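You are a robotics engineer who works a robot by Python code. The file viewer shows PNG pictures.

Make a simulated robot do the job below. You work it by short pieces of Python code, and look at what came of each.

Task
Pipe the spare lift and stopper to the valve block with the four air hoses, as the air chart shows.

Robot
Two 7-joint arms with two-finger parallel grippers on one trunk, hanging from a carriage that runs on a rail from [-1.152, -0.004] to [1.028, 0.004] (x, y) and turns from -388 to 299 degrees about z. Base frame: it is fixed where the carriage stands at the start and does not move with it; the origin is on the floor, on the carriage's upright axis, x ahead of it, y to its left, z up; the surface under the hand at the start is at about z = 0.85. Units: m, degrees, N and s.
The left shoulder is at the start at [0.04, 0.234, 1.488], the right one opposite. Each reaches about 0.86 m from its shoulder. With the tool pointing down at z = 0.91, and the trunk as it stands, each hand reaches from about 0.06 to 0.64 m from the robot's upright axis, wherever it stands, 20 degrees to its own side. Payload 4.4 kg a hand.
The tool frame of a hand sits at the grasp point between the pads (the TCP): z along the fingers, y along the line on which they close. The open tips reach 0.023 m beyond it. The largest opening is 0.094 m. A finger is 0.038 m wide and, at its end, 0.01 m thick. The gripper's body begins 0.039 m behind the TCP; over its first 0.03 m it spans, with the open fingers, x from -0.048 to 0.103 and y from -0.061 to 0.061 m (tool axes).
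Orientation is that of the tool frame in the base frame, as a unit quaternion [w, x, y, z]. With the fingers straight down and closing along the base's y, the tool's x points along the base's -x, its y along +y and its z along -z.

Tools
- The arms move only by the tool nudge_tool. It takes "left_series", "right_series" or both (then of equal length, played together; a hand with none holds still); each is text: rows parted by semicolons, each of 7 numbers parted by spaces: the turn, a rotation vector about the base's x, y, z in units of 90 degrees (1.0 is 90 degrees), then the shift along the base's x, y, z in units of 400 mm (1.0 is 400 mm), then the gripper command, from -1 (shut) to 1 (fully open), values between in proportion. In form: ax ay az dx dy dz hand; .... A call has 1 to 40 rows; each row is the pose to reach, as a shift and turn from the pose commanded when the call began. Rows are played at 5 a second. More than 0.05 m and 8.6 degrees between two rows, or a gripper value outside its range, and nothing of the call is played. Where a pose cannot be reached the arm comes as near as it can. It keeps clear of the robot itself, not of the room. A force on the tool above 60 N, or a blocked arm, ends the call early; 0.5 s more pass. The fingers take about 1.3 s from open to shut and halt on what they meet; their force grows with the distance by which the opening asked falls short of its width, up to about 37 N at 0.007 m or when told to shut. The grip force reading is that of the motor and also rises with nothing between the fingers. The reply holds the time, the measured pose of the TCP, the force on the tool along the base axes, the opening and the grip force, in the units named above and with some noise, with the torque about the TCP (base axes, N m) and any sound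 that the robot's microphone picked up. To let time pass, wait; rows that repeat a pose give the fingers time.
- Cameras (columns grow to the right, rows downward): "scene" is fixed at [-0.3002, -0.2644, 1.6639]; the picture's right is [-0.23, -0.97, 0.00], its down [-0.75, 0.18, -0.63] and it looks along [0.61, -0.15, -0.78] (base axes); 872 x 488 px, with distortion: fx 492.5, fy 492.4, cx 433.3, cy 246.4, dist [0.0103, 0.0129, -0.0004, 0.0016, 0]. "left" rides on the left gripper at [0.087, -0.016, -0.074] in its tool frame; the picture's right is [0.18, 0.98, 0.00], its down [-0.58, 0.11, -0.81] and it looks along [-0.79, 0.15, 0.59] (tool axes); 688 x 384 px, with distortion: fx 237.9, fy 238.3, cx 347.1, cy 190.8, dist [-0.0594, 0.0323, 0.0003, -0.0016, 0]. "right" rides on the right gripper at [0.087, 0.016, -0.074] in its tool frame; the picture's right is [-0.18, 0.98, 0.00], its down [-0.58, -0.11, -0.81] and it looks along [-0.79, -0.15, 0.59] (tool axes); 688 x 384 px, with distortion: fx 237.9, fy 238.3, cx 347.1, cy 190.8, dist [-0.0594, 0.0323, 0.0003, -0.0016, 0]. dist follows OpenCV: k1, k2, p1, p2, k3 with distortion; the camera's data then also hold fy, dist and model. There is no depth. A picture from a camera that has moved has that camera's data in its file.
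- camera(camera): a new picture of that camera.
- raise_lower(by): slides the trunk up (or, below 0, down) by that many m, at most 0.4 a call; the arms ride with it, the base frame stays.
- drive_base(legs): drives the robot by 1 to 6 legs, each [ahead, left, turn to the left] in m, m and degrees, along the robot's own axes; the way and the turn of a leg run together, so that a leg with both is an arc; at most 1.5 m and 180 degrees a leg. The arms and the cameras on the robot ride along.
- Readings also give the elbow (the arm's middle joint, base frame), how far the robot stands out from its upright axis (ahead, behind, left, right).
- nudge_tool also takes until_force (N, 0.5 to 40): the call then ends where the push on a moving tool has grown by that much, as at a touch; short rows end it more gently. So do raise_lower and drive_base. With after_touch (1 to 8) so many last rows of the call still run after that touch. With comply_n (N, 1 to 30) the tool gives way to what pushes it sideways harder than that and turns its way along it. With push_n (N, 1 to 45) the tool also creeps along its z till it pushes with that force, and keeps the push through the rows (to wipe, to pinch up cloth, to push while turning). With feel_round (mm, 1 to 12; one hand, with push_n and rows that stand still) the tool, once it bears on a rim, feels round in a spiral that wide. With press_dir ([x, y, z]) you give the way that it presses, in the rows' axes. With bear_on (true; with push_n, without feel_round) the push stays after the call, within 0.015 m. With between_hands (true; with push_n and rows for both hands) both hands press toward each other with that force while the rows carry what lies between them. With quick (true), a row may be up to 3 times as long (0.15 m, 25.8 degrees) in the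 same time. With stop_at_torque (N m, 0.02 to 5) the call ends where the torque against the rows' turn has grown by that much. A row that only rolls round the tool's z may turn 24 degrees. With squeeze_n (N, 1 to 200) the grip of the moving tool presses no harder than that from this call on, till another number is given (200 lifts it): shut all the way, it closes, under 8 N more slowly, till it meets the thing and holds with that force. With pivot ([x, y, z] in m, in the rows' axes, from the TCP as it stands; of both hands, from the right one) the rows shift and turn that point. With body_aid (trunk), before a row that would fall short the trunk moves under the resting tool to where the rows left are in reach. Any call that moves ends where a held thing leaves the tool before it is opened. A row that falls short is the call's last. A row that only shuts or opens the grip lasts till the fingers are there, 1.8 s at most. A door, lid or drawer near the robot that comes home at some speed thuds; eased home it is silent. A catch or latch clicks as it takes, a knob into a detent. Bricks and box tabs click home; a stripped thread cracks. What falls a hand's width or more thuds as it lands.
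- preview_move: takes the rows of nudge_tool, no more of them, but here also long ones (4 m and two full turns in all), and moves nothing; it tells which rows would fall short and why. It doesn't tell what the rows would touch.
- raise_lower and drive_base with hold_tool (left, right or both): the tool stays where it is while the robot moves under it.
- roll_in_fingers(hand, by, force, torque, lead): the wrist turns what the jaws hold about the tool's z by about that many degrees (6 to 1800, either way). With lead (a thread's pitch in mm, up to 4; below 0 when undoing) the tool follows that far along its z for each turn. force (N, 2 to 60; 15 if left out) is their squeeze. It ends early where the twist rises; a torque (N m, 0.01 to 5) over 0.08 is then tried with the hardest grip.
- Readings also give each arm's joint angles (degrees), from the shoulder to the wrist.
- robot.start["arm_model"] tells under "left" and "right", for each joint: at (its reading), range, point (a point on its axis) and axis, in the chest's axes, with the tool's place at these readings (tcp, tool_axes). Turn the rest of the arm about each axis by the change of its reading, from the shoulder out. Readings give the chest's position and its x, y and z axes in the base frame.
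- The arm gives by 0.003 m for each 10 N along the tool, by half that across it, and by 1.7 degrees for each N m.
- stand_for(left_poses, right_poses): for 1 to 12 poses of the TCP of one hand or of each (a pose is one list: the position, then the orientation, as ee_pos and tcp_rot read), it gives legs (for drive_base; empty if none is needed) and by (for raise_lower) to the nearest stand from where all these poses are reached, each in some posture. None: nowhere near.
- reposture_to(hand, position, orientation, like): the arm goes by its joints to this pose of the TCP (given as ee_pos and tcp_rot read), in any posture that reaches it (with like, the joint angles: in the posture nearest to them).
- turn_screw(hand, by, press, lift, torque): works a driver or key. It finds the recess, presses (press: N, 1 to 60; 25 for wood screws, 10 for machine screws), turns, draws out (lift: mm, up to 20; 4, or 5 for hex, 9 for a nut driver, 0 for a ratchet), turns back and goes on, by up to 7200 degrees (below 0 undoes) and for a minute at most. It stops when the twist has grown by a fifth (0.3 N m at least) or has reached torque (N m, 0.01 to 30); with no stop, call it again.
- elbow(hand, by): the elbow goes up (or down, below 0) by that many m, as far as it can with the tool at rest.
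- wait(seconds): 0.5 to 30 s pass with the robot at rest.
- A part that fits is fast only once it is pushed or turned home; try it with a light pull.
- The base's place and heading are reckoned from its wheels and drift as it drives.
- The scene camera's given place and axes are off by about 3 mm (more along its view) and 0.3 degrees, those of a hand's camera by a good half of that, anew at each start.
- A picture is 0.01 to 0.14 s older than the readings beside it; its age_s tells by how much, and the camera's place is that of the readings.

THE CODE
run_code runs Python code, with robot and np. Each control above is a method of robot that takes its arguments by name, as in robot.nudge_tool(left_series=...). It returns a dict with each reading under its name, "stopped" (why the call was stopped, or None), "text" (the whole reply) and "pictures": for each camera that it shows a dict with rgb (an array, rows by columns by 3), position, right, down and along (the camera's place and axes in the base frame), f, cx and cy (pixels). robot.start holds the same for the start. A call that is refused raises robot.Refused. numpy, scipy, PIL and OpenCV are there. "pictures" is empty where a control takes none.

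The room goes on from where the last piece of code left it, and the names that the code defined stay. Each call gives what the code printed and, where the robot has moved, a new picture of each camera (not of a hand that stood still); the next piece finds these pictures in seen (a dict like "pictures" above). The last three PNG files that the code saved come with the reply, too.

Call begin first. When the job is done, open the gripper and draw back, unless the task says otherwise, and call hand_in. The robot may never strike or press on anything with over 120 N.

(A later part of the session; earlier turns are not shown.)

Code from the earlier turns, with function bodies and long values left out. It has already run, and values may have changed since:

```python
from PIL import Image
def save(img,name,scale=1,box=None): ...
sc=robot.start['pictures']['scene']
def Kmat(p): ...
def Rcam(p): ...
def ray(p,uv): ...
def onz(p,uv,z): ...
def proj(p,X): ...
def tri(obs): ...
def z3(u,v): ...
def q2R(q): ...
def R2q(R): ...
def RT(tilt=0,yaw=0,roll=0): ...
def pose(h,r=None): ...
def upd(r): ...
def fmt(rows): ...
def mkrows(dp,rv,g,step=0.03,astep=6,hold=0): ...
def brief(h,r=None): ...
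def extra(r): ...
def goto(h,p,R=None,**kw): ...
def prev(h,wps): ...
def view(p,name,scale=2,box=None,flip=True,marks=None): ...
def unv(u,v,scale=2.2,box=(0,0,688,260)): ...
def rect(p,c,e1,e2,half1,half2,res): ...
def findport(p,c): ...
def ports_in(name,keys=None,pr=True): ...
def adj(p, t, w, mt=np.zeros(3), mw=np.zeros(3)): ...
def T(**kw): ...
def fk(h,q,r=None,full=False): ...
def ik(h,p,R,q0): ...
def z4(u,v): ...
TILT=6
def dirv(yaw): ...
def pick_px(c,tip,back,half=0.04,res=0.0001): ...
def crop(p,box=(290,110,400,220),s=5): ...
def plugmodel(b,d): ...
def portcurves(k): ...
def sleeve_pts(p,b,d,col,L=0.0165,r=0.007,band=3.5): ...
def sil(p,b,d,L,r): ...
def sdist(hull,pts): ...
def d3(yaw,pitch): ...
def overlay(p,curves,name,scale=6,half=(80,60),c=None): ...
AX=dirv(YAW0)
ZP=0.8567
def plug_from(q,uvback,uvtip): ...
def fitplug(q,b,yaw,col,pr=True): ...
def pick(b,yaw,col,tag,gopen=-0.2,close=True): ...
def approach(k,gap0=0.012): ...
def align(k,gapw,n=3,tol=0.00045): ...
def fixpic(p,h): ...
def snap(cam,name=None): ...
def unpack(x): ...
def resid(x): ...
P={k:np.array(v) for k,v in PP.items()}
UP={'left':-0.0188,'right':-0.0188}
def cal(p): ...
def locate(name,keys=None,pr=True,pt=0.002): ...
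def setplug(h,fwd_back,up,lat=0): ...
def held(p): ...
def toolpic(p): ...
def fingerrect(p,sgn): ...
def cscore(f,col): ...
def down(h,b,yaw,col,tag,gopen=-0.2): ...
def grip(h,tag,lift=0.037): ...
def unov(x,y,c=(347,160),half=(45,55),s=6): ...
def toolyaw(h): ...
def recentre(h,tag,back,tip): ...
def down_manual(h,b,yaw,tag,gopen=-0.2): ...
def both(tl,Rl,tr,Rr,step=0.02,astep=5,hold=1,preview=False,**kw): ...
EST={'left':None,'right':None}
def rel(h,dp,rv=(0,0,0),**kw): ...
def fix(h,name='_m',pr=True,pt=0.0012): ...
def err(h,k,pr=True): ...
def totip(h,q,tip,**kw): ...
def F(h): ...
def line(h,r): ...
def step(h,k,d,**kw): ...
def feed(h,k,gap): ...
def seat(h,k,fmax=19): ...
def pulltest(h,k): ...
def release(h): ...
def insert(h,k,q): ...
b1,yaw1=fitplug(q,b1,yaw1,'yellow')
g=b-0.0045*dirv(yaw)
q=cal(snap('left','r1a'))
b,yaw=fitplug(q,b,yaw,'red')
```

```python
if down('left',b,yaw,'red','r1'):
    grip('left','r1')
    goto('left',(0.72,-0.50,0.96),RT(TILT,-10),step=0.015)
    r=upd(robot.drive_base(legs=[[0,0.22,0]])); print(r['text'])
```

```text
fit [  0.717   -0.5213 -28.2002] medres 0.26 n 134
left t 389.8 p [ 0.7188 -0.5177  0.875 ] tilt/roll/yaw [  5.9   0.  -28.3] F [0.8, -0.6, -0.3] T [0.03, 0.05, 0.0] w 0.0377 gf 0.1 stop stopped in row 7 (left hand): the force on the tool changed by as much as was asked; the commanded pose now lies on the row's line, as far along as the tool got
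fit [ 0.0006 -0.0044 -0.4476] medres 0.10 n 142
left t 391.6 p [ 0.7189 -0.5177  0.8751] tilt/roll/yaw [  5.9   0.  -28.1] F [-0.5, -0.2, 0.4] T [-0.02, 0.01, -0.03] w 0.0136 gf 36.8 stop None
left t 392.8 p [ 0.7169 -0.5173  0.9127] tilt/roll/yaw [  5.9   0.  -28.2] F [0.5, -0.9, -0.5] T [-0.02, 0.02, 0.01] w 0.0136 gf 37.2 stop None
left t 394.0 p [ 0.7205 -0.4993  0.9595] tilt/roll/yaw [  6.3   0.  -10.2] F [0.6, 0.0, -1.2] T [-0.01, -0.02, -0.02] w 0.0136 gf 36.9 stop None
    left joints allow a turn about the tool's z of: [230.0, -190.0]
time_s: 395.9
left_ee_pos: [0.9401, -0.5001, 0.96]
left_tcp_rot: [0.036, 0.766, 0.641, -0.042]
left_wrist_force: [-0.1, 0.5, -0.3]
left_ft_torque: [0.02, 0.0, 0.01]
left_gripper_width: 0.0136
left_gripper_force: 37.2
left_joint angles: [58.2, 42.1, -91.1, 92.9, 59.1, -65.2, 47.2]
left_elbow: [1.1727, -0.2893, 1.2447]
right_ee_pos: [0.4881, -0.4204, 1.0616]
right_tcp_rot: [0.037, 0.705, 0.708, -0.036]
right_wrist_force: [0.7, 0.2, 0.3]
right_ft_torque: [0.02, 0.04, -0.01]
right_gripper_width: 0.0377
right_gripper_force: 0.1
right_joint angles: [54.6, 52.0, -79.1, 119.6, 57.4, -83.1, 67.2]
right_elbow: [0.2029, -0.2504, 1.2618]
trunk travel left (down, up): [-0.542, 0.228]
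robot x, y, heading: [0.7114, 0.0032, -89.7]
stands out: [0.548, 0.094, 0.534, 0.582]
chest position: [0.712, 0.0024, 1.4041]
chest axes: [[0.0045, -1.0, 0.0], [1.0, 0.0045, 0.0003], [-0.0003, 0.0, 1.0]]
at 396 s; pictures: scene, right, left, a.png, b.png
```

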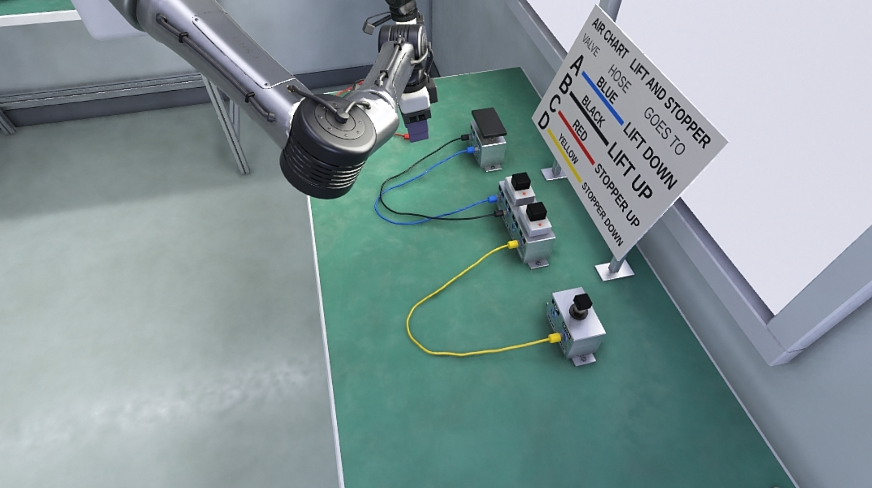

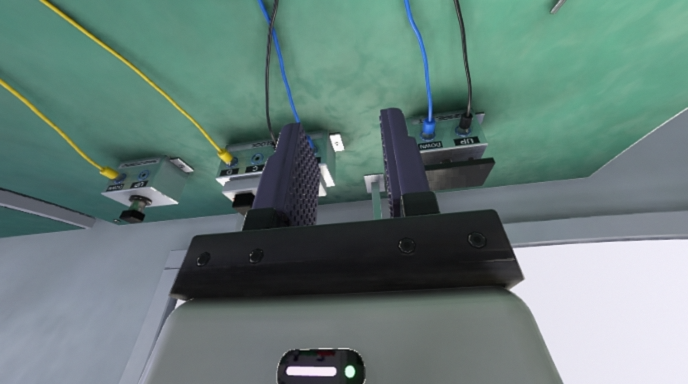

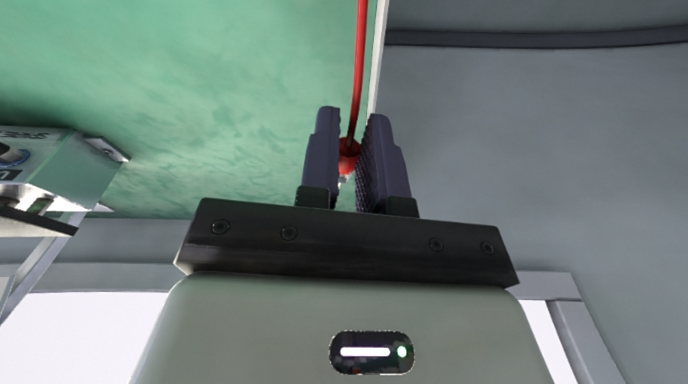

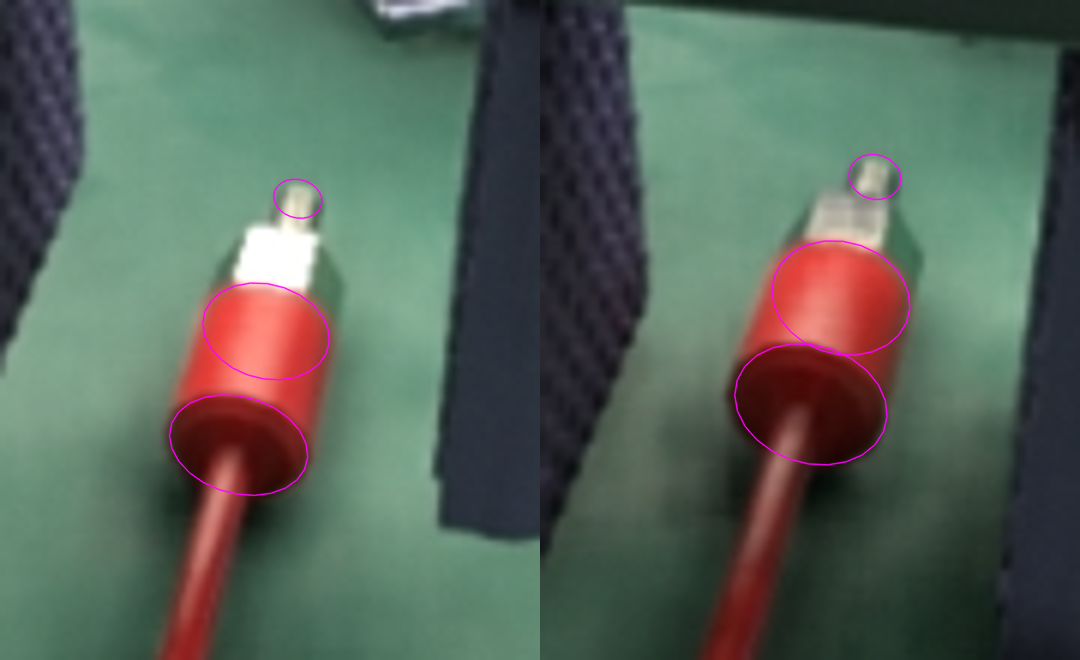

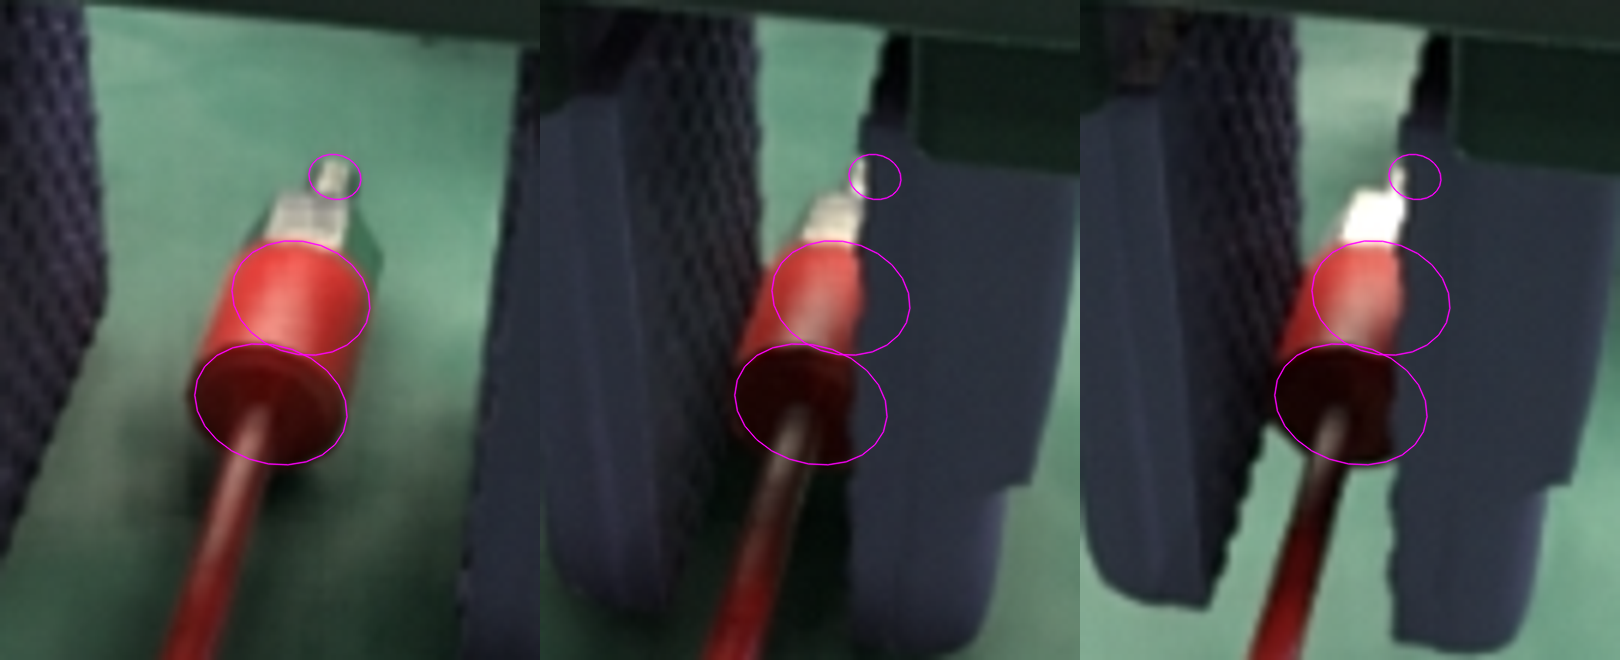

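```python
b=np.array([0.713,-0.435,ZP]); yaw=-27; g=b-0.0045*dirv(yaw)
r=prev('right',[((g[0],g[1],0.95),RT(TILT,yaw)),((g[0],g[1],0.875),RT(TILT,yaw))])
if 'every row' in r['text']:
    goto('right',(g[0],g[1],0.945),RT(TILT,yaw),g=-0.2,hold=2,step=0.02)
    q=cal(snap('right','r2a')); b,yaw=fitplug(q,b,yaw,'red'); overlay(q,plugmodel(b,dirv(yaw)),'b.png')
```

```text
every row is in reach
right t 399.3 p [ 0.7156 -0.4303  0.9448] tilt/roll/yaw [  6.    0.2 -27. ] F [-0.8, -0.6, 0.9] T [0.01, 0.0, 0.01] w 0.0377 gf 0.1 stop None
    right joints allow a turn about the tool's z of: [110.0, -300.0]
fit [  0.705   -0.4339 -19.1049] medres 0.34 n 116
at 399 s; pictures: scene, right, b.png
```

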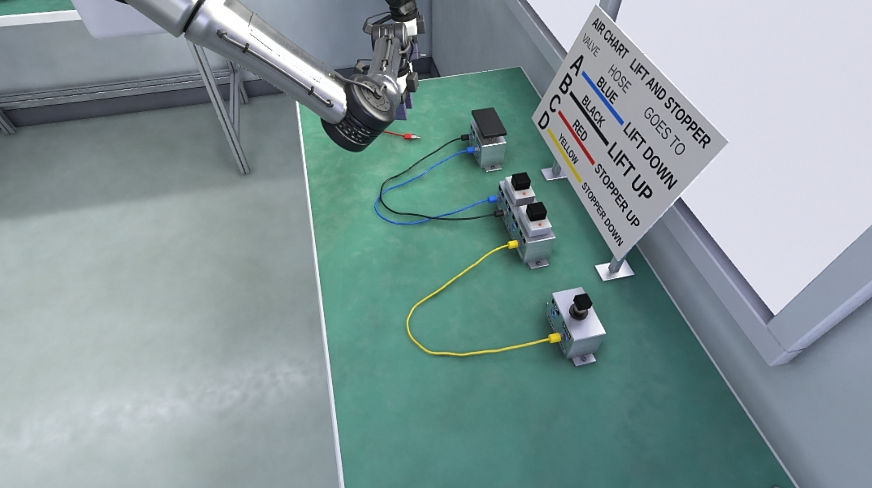

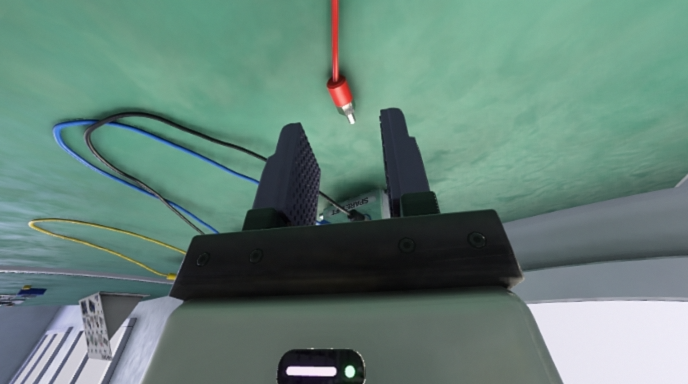

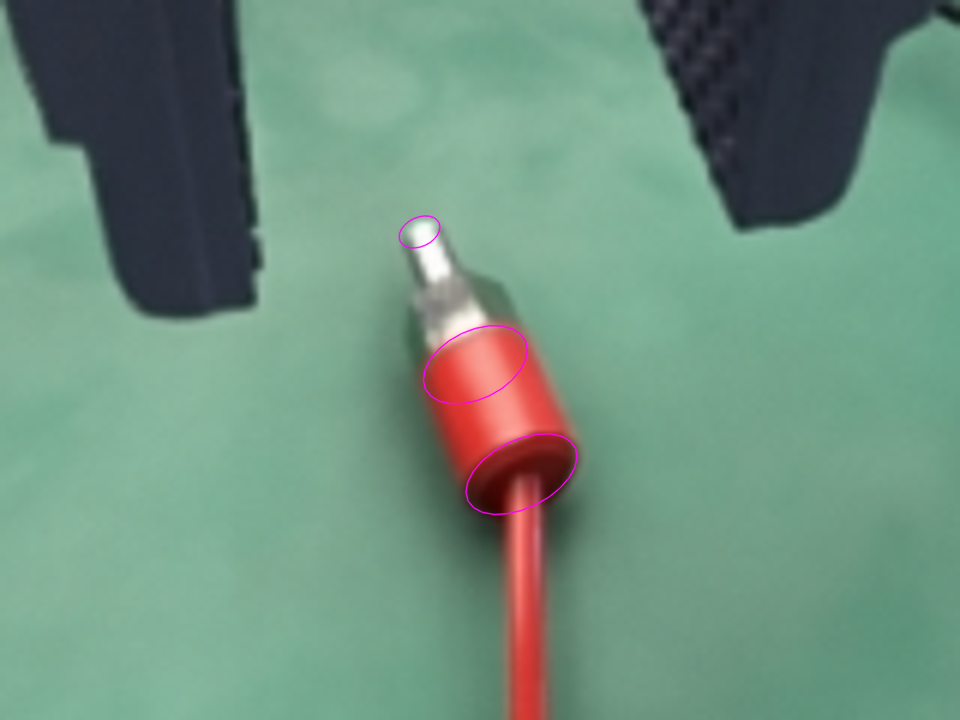

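```python
if down('right',b,yaw,'red','r2'):
    grip('right','r2')
    both((0.93,-0.40,1.20),RT(TILT,0),(0.68,-0.40,1.20),RT(TILT,0),step=0.015)
```

```text
fit [  0.7054  -0.4346 -19.3622] medres 0.29 n 136
right t 403.9 p [ 0.7062 -0.4297  0.8745] tilt/roll/yaw [  6.3  -0.2 -19.6] F [0.3, -0.3, 0.3] T [0.02, -0.01, -0.03] w 0.0377 gf 0.0 stop stopped in row 7 (right hand): the force on the tool changed by as much as was asked; the commanded pose now lies on the row's line, as far along as the tool got
fit [ 0.0018 -0.0032 -0.6699] medres 0.23 n 145
right t 406.1 p [ 0.7058 -0.4299  0.8751] tilt/roll/yaw [  6.3  -0.2 -19.6] F [0.0, -0.2, 0.5] T [-0.02, -0.01, 0.02] w 0.0133 gf 37.0 stop None
right t 407.5 p [ 0.704  -0.4303  0.9114] tilt/roll/yaw [  6.3  -0.2 -19.6] F [-0.3, -0.4, 0.2] T [0.02, 0.02, -0.03] w 0.0133 gf 36.7 stop None
every row is in reach
left t 412.0 p [ 0.9303 -0.3984  1.2003] tilt/roll/yaw [ 6.1  0.2 -0.3] F [-0.5, -0.5, 0.3] T [-0.01, 0.01, -0.02] w 0.0136 gf 36.4 stop None
right t 412.0 p [ 0.6804 -0.3997  1.2015] tilt/roll/yaw [5.8 0.2 0.2] F [0.1, 0.4, -0.7] T [-0.02, -0.02, 0.01] w 0.0133 gf 36.8 stop None
at 412 s; pictures: scene, right, left, a.png, b.png
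```

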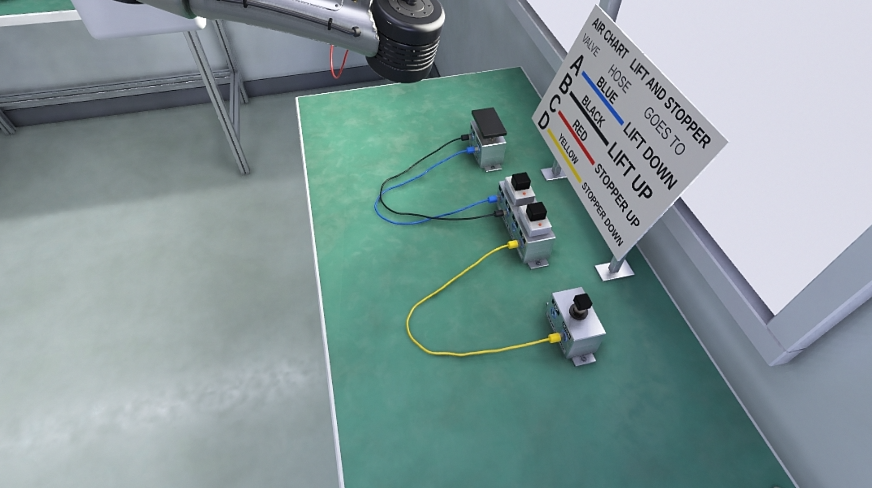

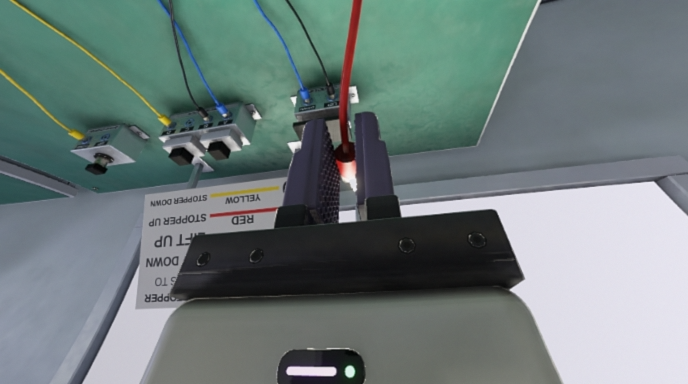

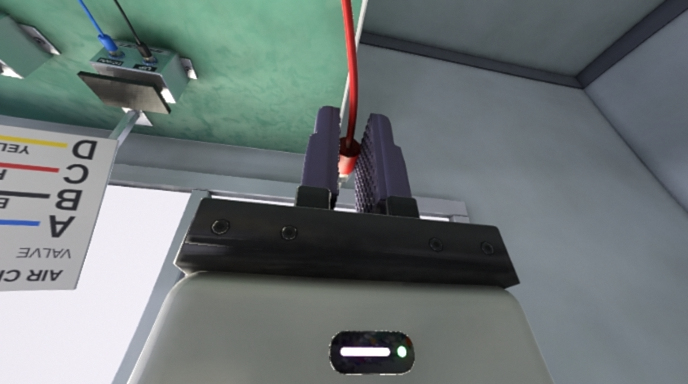

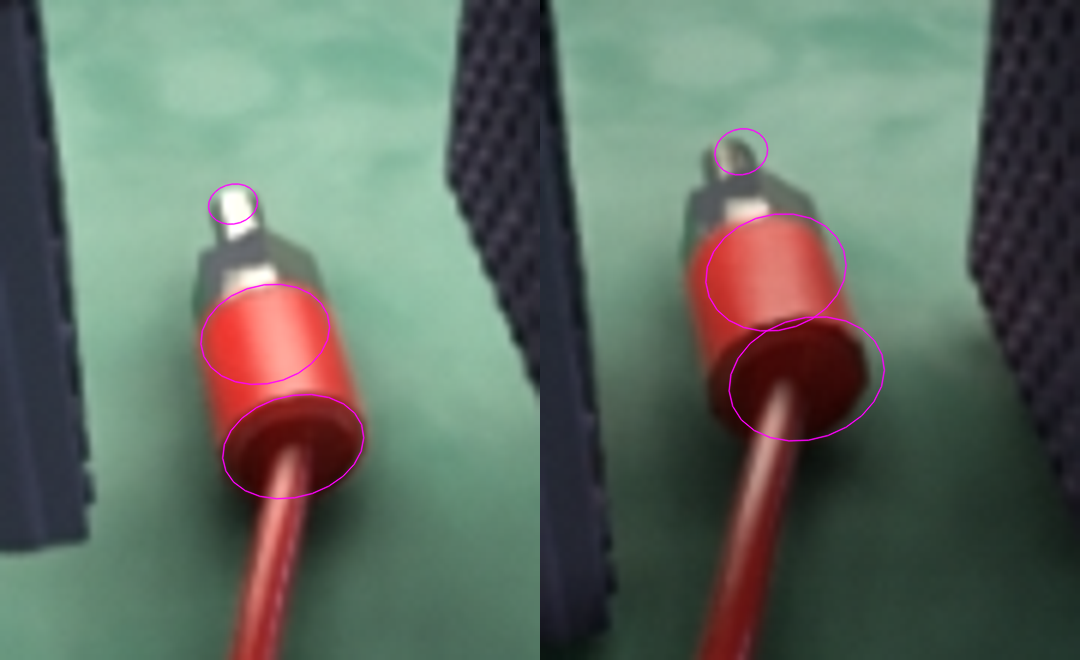

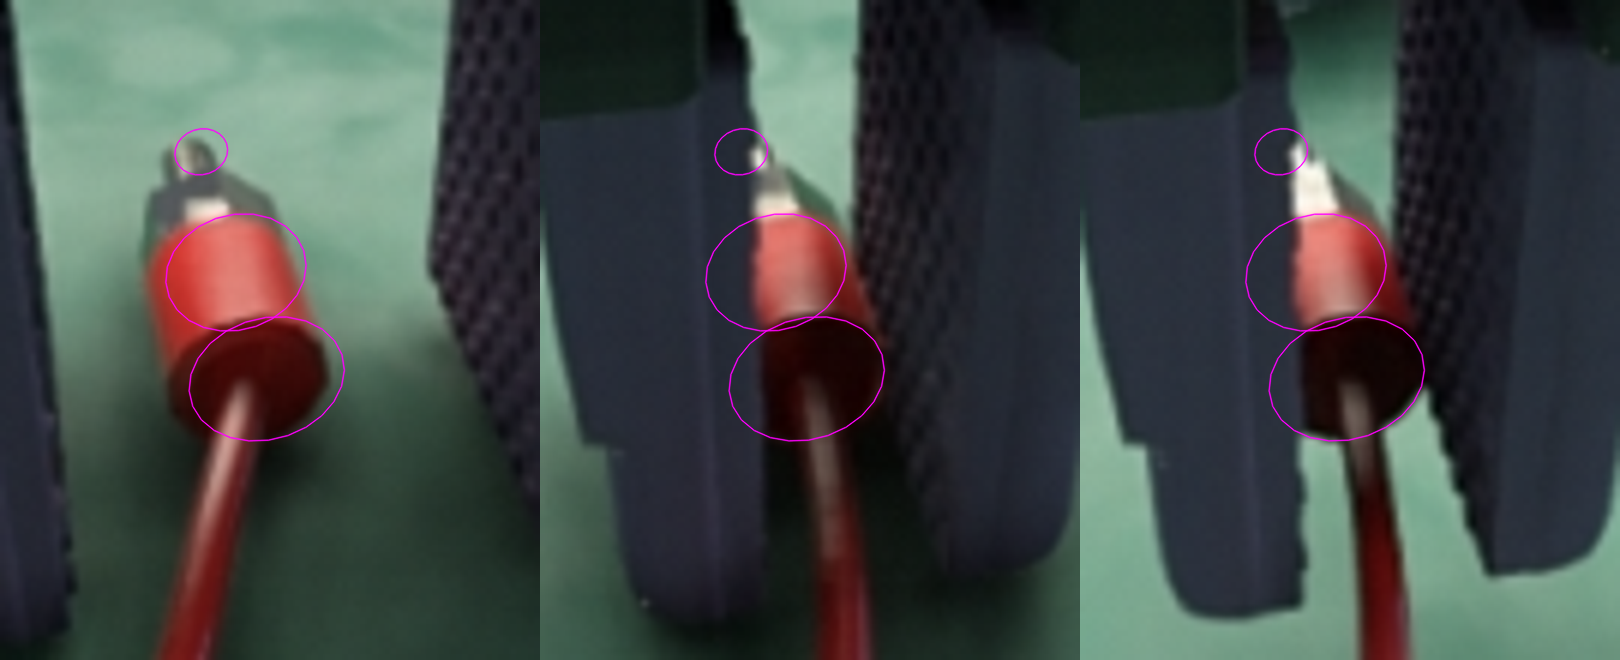

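```python
setplug('right',0.0035,UP['right'],lat=-0.0003)
both((0.835,-0.38,1.20),RT(TILT,0),(0.585,-0.38,1.20),RT(TILT,0),step=0.015)
r=upd(robot.drive_base(legs=[[0,-0.50,0]])); print(r['robot x, y, heading'],r['stopped'])
r=upd(robot.wait(seconds=2))
both((0.335,-0.38,1.10),RT(TILT,0),(0.085,-0.38,1.10),RT(TILT,0),step=0.015,hold=0)
both((0.36,-0.48,0.97),RT(TILT,0),(0.06,-0.48,0.97),RT(TILT,0),step=0.012,hold=3)
snap('left','n0');snap('right','n1')
locate('n0',pt=0.006);locate('n1',pt=0.006);
```

```text
every row is in reach
left t 414.6 p [ 0.8364 -0.3801  1.1989] tilt/roll/yaw [6.1 0.1 0.2] F [-0.9, -0.6, -1.2] T [0.01, 0.04, -0.04] w 0.0136 gf 36.9 stop None
right t 414.6 p [ 0.5866 -0.3804  1.1996] tilt/roll/yaw [ 6.  -0.  -0.3] F [0.2, -0.2, 0.8] T [0.02, 0.02, -0.01] w 0.0133 gf 36.3 stop None
[0.2093, 0.0021, -89.3] None
every row is in reach
left t 422.4 p [ 0.3353 -0.3802  1.1006] tilt/roll/yaw [ 6.  -0.  -0.2] F [0.2, -1.1, 0.1] T [-0.01, -0.01, -0.01] w 0.0136 gf 37.0 stop None
right t 422.4 p [ 0.084  -0.3811  1.1009] tilt/roll/yaw [ 5.9  0.1 -0. ] F [-0.4, -0.6, 0.1] T [0.04, -0.01, -0.01] w 0.0133 gf 37.0 stop None
every row is in reach
left t 425.9 p [ 0.3602 -0.4794  0.9694] tilt/roll/yaw [6.  0.  0.4] F [0.6, -0.9, -1.1] T [0.02, 0.0, -0.03] w 0.0136 gf 36.6 stop None
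right t 425.9 p [ 0.0604 -0.4797  0.9691] tilt/roll/yaw [ 6.   0.2 -0. ] F [0.1, -0.2, 0.3] T [0.0, 0.04, 0.04] w 0.0133 gf 36.9 stop None
locate ['C', 'SU'] t mm [-0.32 -0.17  1.58] w [-0.    0.02  0.11] sd [0.27 0.52 0.32] maxres px 0.07
locate ['C', 'SU'] t mm [-0.38 -0.13  0.55] w [-0.    0.01  0.06] sd [0.25 0.47 0.29] maxres px 0.04
at 426 s; pictures: scene, right, left
```

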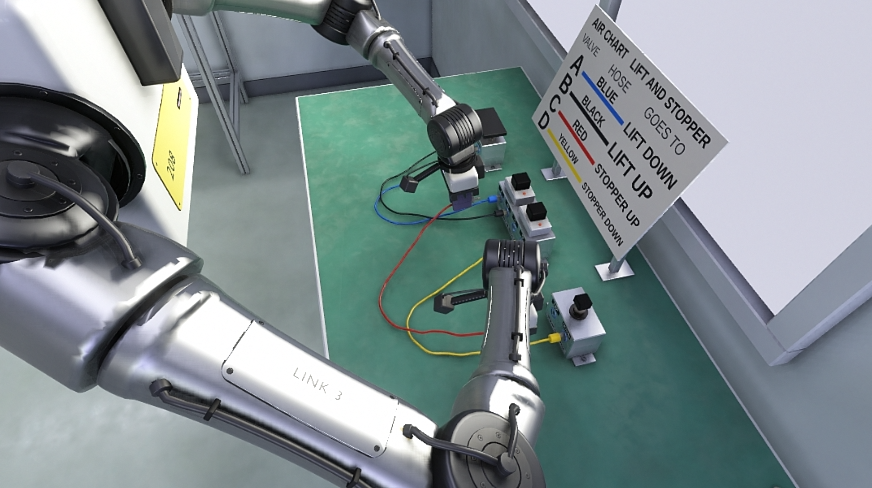

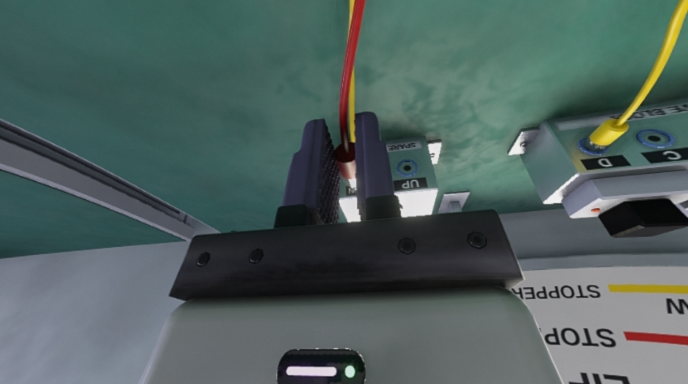

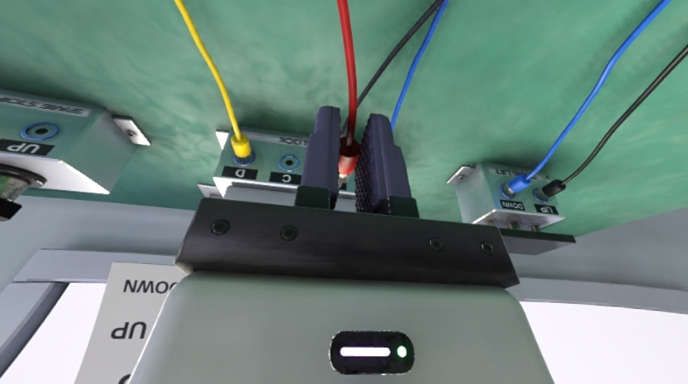

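```python
EST['left']=None; q=fix('left',pt=0.003)
totip('left',q,P['C']-AX*0.03+np.array([0.038,0,0.025]),step=0.012); q=fix('left')
totip('left',q,P['C']-AX*0.025+np.array([0.0,0,0.015]),step=0.012); q=fix('left')
insert('left','C',q)
```

```text
fix left ['C', 'SU'] t [-0.29 -0.26  1.51] sd [0.24 0.43 0.3 ] cost 0.8
fix left ['C'] t [0.82 0.27 0.75] sd [0.19 0.46 0.32] cost 2.3
fix left [] t [-0.01 -0.33  1.52] sd [0.4  0.53 0.45] cost 1.0
fix left [] t [ 0.18  0.63 -0.44] sd [0.49 0.56 0.52] cost 0.3
C [] gap 11.85 lat x 0.06 z 0.04 ang [0.09 0.03 0.23]
fix left [] t [-1.15  0.53  0.56] sd [0.54 0.58 0.55] cost 0.8
C [] gap 3.81 lat x 0.20 z -0.16 ang [0.07 0.13 0.17]
   F [0.3, 0.5, 0.1] y -0.5438 w 0.0136  [] C [] gap 1.06 lat x 0.04 z -0.41 ang [ 0.05 -0.    0.15]
   F [0.2, 0.2, 0.6] y -0.5451 w 0.0136  [] C [] gap -1.28 lat x -0.17 z 0.09 ang [0.04 0.13 0.15]
   F [-0.6, 2.0, -0.6] y -0.5479 w 0.0136  [] C [] gap -3.40 lat x -0.08 z 0.03 ang [0.14 0.07 0.18]
   F [-0.1, 2.5, 0.1] y -0.5505 w 0.0136  [] C [] gap -5.93 lat x 0.78 z -1.04 ang [0.13 0.05 0.19]
   F [0.0, 2.6, -2.3] y -0.5528 w 0.0136  [] C [] gap -7.49 lat x -0.37 z -1.22 ang [0.41 0.11 0.25]
entered
   F [0.2, 3.5, -1.8] y -0.5536 w 0.0136  [] C [] gap -8.74 lat x 1.61 z -0.29 ang [0.4  0.07 0.18]
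   F [0.8, 6.5, 1.0] y -0.5547 w 0.0136  [] C [] gap -8.70 lat x -0.45 z -0.50 ang [0.41 0.06 0.23]
   F [0.2, 9.3, 2.1] y -0.5550 w 0.0136  [] C [] gap -10.70 lat x -0.35 z -0.17 ang [0.48 0.1  0.26]
   F [0.0, 8.8, 1.9] y -0.5576 w 0.0136  [] C [] gap -12.72 lat x 0.72 z -0.16 ang [0.55 0.14 0.15]
   F [0.1, 9.4, 1.5] y -0.5597 w 0.0136  ['heard: snap'] C [] gap -14.59 lat x -0.47 z -0.80 ang [0.49 0.09 0.21]
   F [0.5, 15.0, 6.0] y -0.5598 w 0.0136  [] C [] gap -14.76 lat x -0.50 z -0.84 ang [0.38 0.08 0.19]
snap
   F [-0.7, 5.4, 1.5] y -0.5598 w 0.0136  [] C [] gap -14.00 lat x 0.54 z -0.68 ang [0.35 0.18 0.22]
   F [-1.0, 3.4, 1.4] y -0.5598 w 0.0136  [] C [] gap -13.99 lat x 0.55 z -0.66 ang [0.29 0.21 0.2 ]
   F [-1.1, -2.6, -3.9] y -0.5597 w 0.0136  [] C [] gap -14.01 lat x 0.57 z -0.61 ang [0.27 0.17 0.23]
   F [-1.2, -4.3, -4.4] y -0.5597 w 0.0136  [] C [] gap -13.93 lat x 0.41 z -0.59 ang [0.14 0.15 0.11]
   F [-1.9, -6.8, -5.9] y -0.5597 w 0.0136  [] C [] gap -13.84 lat x 0.40 z -0.54 ang [0.08 0.18 0.09]
held
   F [-0.5, -3.3, -4.3] y -0.5597 w 0.0136  [] C [] gap -13.83 lat x 0.46 z -0.49 ang [0.14 0.14 0.12]
   F [-0.7, 2.3, -1.8] y -0.5597 w 0.0136  [] C [] gap -14.33 lat x -0.28 z 1.59 ang [0.21 0.06 0.14]
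   F [0.0, 8.3, 3.1] y -0.5598 w 0.0136  [] C [] gap -14.38 lat x -0.34 z 1.53 ang [0.23 0.02 0.17]
   F [0.3, 11.7, 2.1] y -0.5598 w 0.0136  [] C [] gap -15.36 lat x 0.11 z -1.00 ang [ 0.38 -0.05  0.2 ]
   F [0.6, 17.3, 3.5] y -0.5598 w 0.0136  [] C [] gap -15.36 lat x 0.13 z -1.01 ang [ 0.39 -0.05  0.16]
   F [-0.4, 4.9, 1.9] y -0.5598 w 0.0136  [] C [] gap -15.33 lat x 0.17 z -0.95 ang [ 0.27 -0.01  0.16]
   F [-1.7, 1.7, -2.1] y -0.5598 w 0.0136  [] C [] gap -15.40 lat x 0.15 z -0.93 ang [0.3  0.02 0.13]
   F [-0.1, -1.5, -2.6] y -0.5598 w 0.0136  [] C [] gap -15.52 lat x -0.10 z -0.56 ang [0.22 0.07 0.1 ]
   F [0.1, -1.8, -4.0] y -0.5598 w 0.0136  [] C [] gap -15.53 lat x -0.05 z -0.52 ang [0.21 0.06 0.11]
left t 462.9 p [ 0.3181 -0.53    0.9639] tilt/roll/yaw [5.8 0.2 0.4] F [0.1, -0.1, -0.8] T [-0.05, -0.01, -0.03] w 0.0285 gf 0.1 stop None
at 463 s; pictures: scene, left, a.png
```

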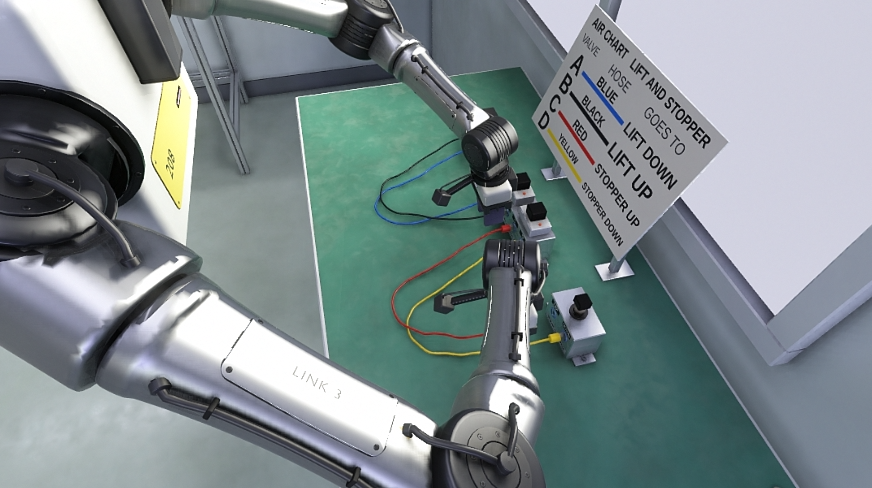

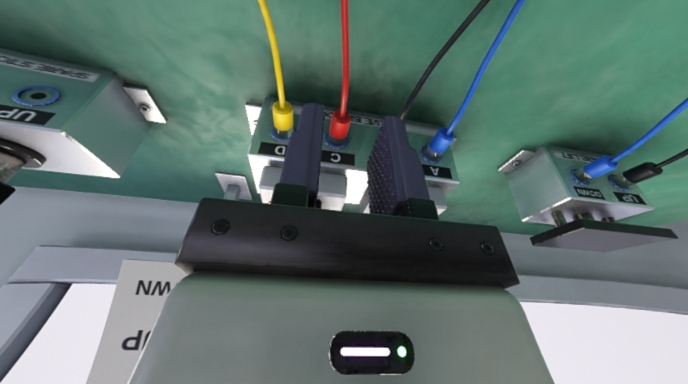

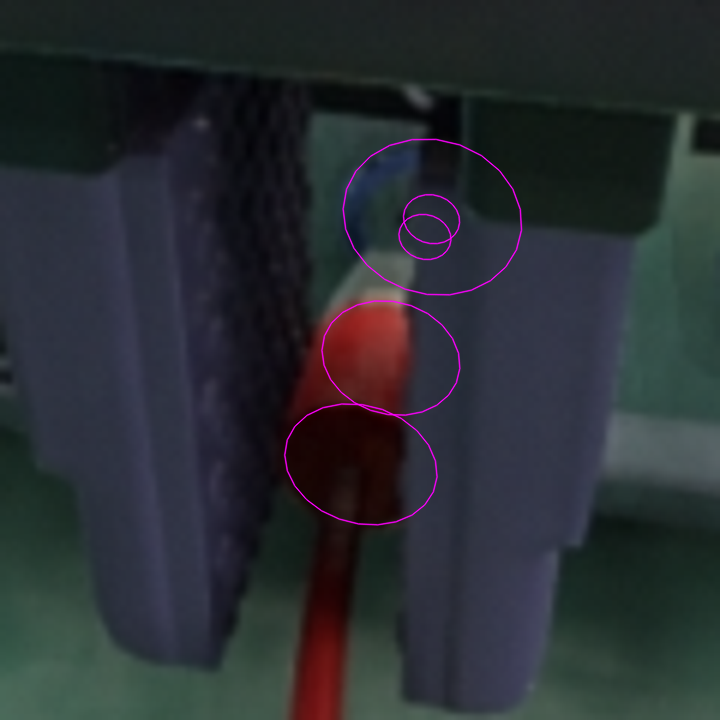

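```python
EST['left']=None
goto('left',(0.42,-0.44,1.06),RT(TILT,0),quiet=True)
x,q=locate('n1',keys=['C','SU'],pt=0.003); EST['right']=(q['tcp'].copy(),np.eye(3)*0.0007**2)
q=fix('right')
totip('right',q,P['SU']-AX*0.03+np.array([-0.038,0,0.025]),step=0.012); q=fix('right')
totip('right',q,P['SU']-AX*0.025+np.array([0.0,0,0.015]),step=0.012); q=fix('right')
insert('right','SU',q)
```

```text
locate ['C', 'SU'] t mm [-0.37 -0.13  0.55] w [-0.    0.01  0.06] sd [0.24 0.46 0.29] maxres px 0.04
fix right ['SU'] t [ 0.05 -0.04  0.33] sd [0.27 0.51 0.38] cost 0.1
fix right ['SU'] t [-0.05 -0.14  0.4 ] sd [0.2  0.53 0.36] cost 0.4
fix right [] t [ 0.66 -0.61  0.44] sd [0.41 0.56 0.47] cost 0.4
fix right [] t [0.2  0.14 0.59] sd [0.49 0.58 0.53] cost 0.2
SU [] gap 11.89 lat x -0.05 z -0.09 ang [ 0.05 -0.03 -0.29]
fix right [] t [ 0.27  0.3  -0.83] sd [0.54 0.59 0.56] cost 0.4
SU [] gap 3.94 lat x -0.08 z 0.22 ang [ 0.05  0.05 -0.27]
   F [0.4, -0.4, -0.1] y -0.5448 w 0.0133  [] SU [] gap 1.03 lat x 0.15 z 0.11 ang [ 0.07 -0.   -0.23]
   F [-0.3, -0.1, -0.3] y -0.5470 w 0.0133  [] SU [] gap -1.41 lat x 0.35 z 0.08 ang [ 0.07 -0.01 -0.24]
   F [0.9, 4.8, 1.8] y -0.5472 w 0.0133  [] SU [] gap -1.42 lat x 0.88 z -0.05 ang [ 0.17 -0.03 -0.17]
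   F [0.8, 3.3, 2.5] y -0.5521 w 0.0133  [] SU [] gap -6.15 lat x -0.61 z 0.13 ang [-0.11 -0.02 -0.07]
entered
   F [-1.2, 4.2, 1.6] y -0.5530 w 0.0133  [] SU [] gap -5.55 lat x 0.66 z 1.53 ang [ 0.06  0.06 -0.24]
   F [-1.0, 5.9, 4.5] y -0.5525 w 0.0133  [] SU [] gap -6.52 lat x -0.04 z 1.12 ang [-0.06  0.04 -0.29]
   F [-0.8, 9.0, 6.1] y -0.5547 w 0.0133  [] SU [] gap -10.06 lat x 1.03 z 0.08 ang [ 0.07 -0.01 -0.17]
   F [1.2, 12.3, 7.7] y -0.5555 w 0.0133  [] SU [] gap -9.92 lat x -0.66 z 0.10 ang [ 0.16  0.06 -0.21]
   F [0.5, 9.2, 3.9] y -0.5575 w 0.0133  ['heard: snap'] SU [] gap -13.20 lat x -0.63 z 1.95 ang [ 0.25  0.02 -0.13]
   F [-0.2, 13.6, 7.6] y -0.5603 w 0.0133  [] SU [] gap -12.59 lat x -0.85 z 1.26 ang [ 0.26  0.1  -0.13]
   F [-1.7, 17.9, 9.4] y -0.5604 w 0.0133  [] SU [] gap -13.83 lat x 1.06 z 1.11 ang [ 0.37  0.14 -0.19]
snap
   F [0.8, 3.2, 2.8] y -0.5602 w 0.0133  [] SU [] gap -13.47 lat x -0.75 z 0.20 ang [-0.    0.09 -0.13]
   F [0.3, 2.2, 2.4] y -0.5602 w 0.0133  [] SU [] gap -13.48 lat x -0.71 z 0.20 ang [-0.09  0.1  -0.2 ]
   F [-1.2, -1.4, 2.6] y -0.5602 w 0.0133  [] SU [] gap -13.90 lat x 0.37 z 0.60 ang [-0.09  0.06 -0.15]
   F [0.9, -3.8, 1.1] y -0.5601 w 0.0133  [] SU [] gap -13.94 lat x 0.38 z 0.70 ang [-0.18 -0.01 -0.1 ]
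   F [1.6, -7.2, -2.1] y -0.5601 w 0.0133  [] SU [] gap -13.87 lat x 0.35 z 0.68 ang [-0.13 -0.   -0.11]
held
   F [0.5, -3.2, 0.4] y -0.5601 w 0.0133  [] SU [] gap -13.81 lat x 0.40 z 0.66 ang [-0.03  0.06 -0.17]
   F [1.3, 2.0, 1.1] y -0.5602 w 0.0133  [] SU [] gap -12.90 lat x -0.21 z 0.76 ang [ 0.04  0.03 -0.15]
   F [-0.8, 8.4, 5.3] y -0.5603 w 0.0133  [] SU [] gap -12.99 lat x -0.23 z 0.37 ang [ 0.05  0.08 -0.17]
   F [-1.2, 14.2, 7.4] y -0.5603 w 0.0133  [] SU [] gap -13.36 lat x 0.38 z 0.77 ang [ 0.13  0.09 -0.21]
   F [0.8, 2.3, 0.7] y -0.5603 w 0.0133  [] SU [] gap -13.32 lat x 0.38 z 0.79 ang [ 0.03  0.04 -0.15]
   F [0.5, 0.2, 0.1] y -0.5603 w 0.0133  [] SU [] gap -13.59 lat x 0.17 z 0.68 ang [ 0.   -0.01 -0.18]
right t 498.6 p [ 0.1037 -0.529   0.9656] tilt/roll/yaw [5.9 0.1 0.2] F [-0.5, -0.5, -0.7] T [0.01, 0.01, 0.0] w 0.0282 gf 0.0 stop None
at 499 s; pictures: scene, right, left, a.png
```

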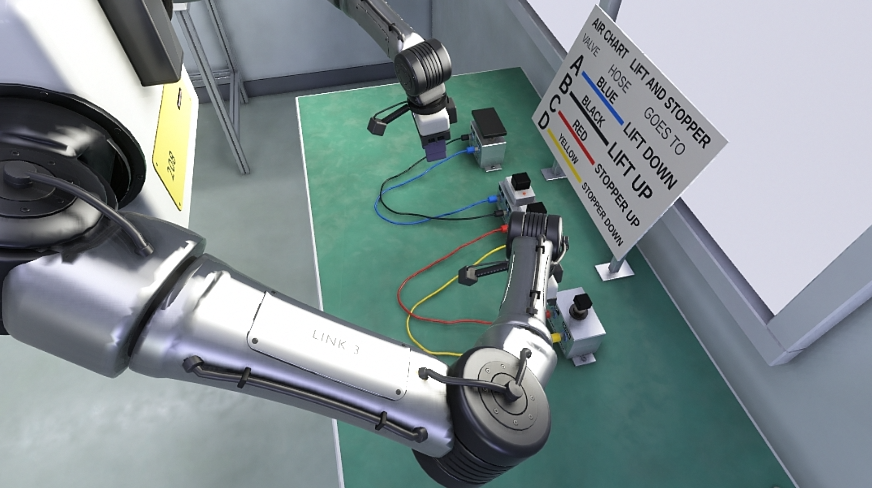

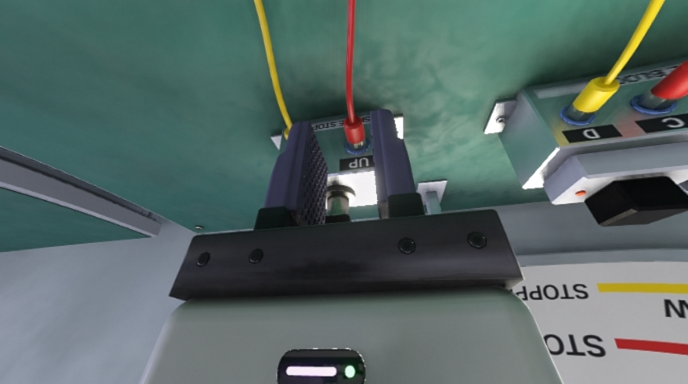

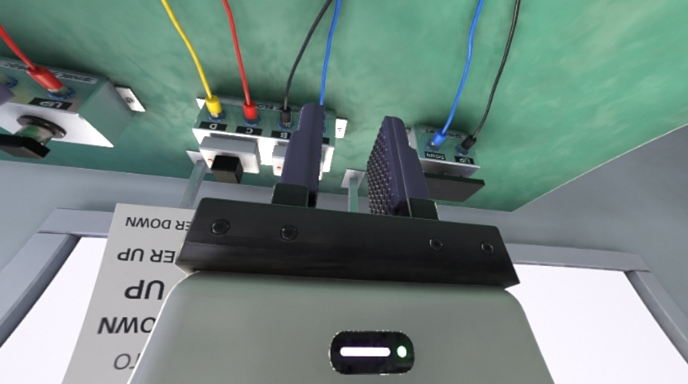

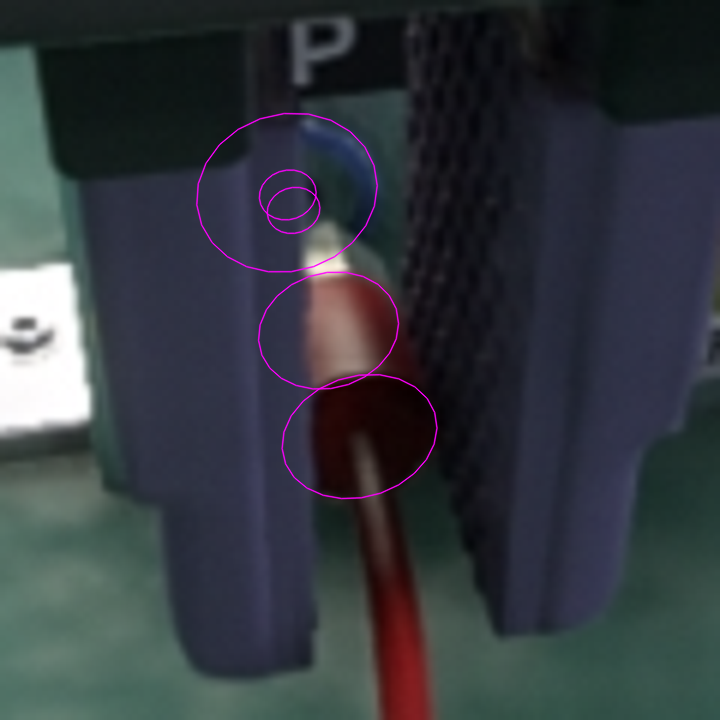

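```python
EST['right']=None;EST['left']=None
goto('right',(0.08,-0.50,0.99),RT(10,0),g=1,hold=2,quiet=True); a=snap('right','fS')
goto('right',(0.03,-0.40,1.10),RT(0,0),quiet=True)
goto('left',(0.335,-0.50,1.0),RT(10,0),g=1,hold=2,quiet=True); b_=snap('left','fV')
goto('left',(0.60,-0.50,0.99),RT(10,0),hold=2,quiet=True); c_=snap('left','fL')
ims=[]
for p,ks in((c_,['LU','LD']),(b_,['A','B','C','D']),(a,['SU','SD'])):
    q=cal(p); c=proj(q,np.mean([P[k] for k in ks],0))[0]
    ims.append(overlay(q,[np.array([c*0+0 for c in [P[ks[0]]]])],None,4,(95 if len(ks)>2 else 62,60),c=c))
Image.fromarray(np.hstack(ims)).save('a.png')
# side view of the two lift plugs, and of A
goto('left',(0.50,-0.52,0.975),RT(10,40),hold=2,quiet=True); d=snap('left','fL2'); view(d,'b.png',2.2,(0,0,688,260))
goto('left',(0.48,-0.52,0.985),RT(10,-40),hold=2,quiet=True); e=snap('left','fV2'); view(e,'c.png',2.2,(0,0,688,260))
```

```text
code22:7: RuntimeWarning: invalid value encountered in cast
  pts=((uv+0.5-np.array(box[:2]))*scale-0.5); cv2.polylines(im,[np.round(pts*16).astype(np.int32)],False,(255,0,255),1,cv2.LINE_AA,4)
at 511 s; pictures: scene, right, left, a.png, b.png, c.png
```

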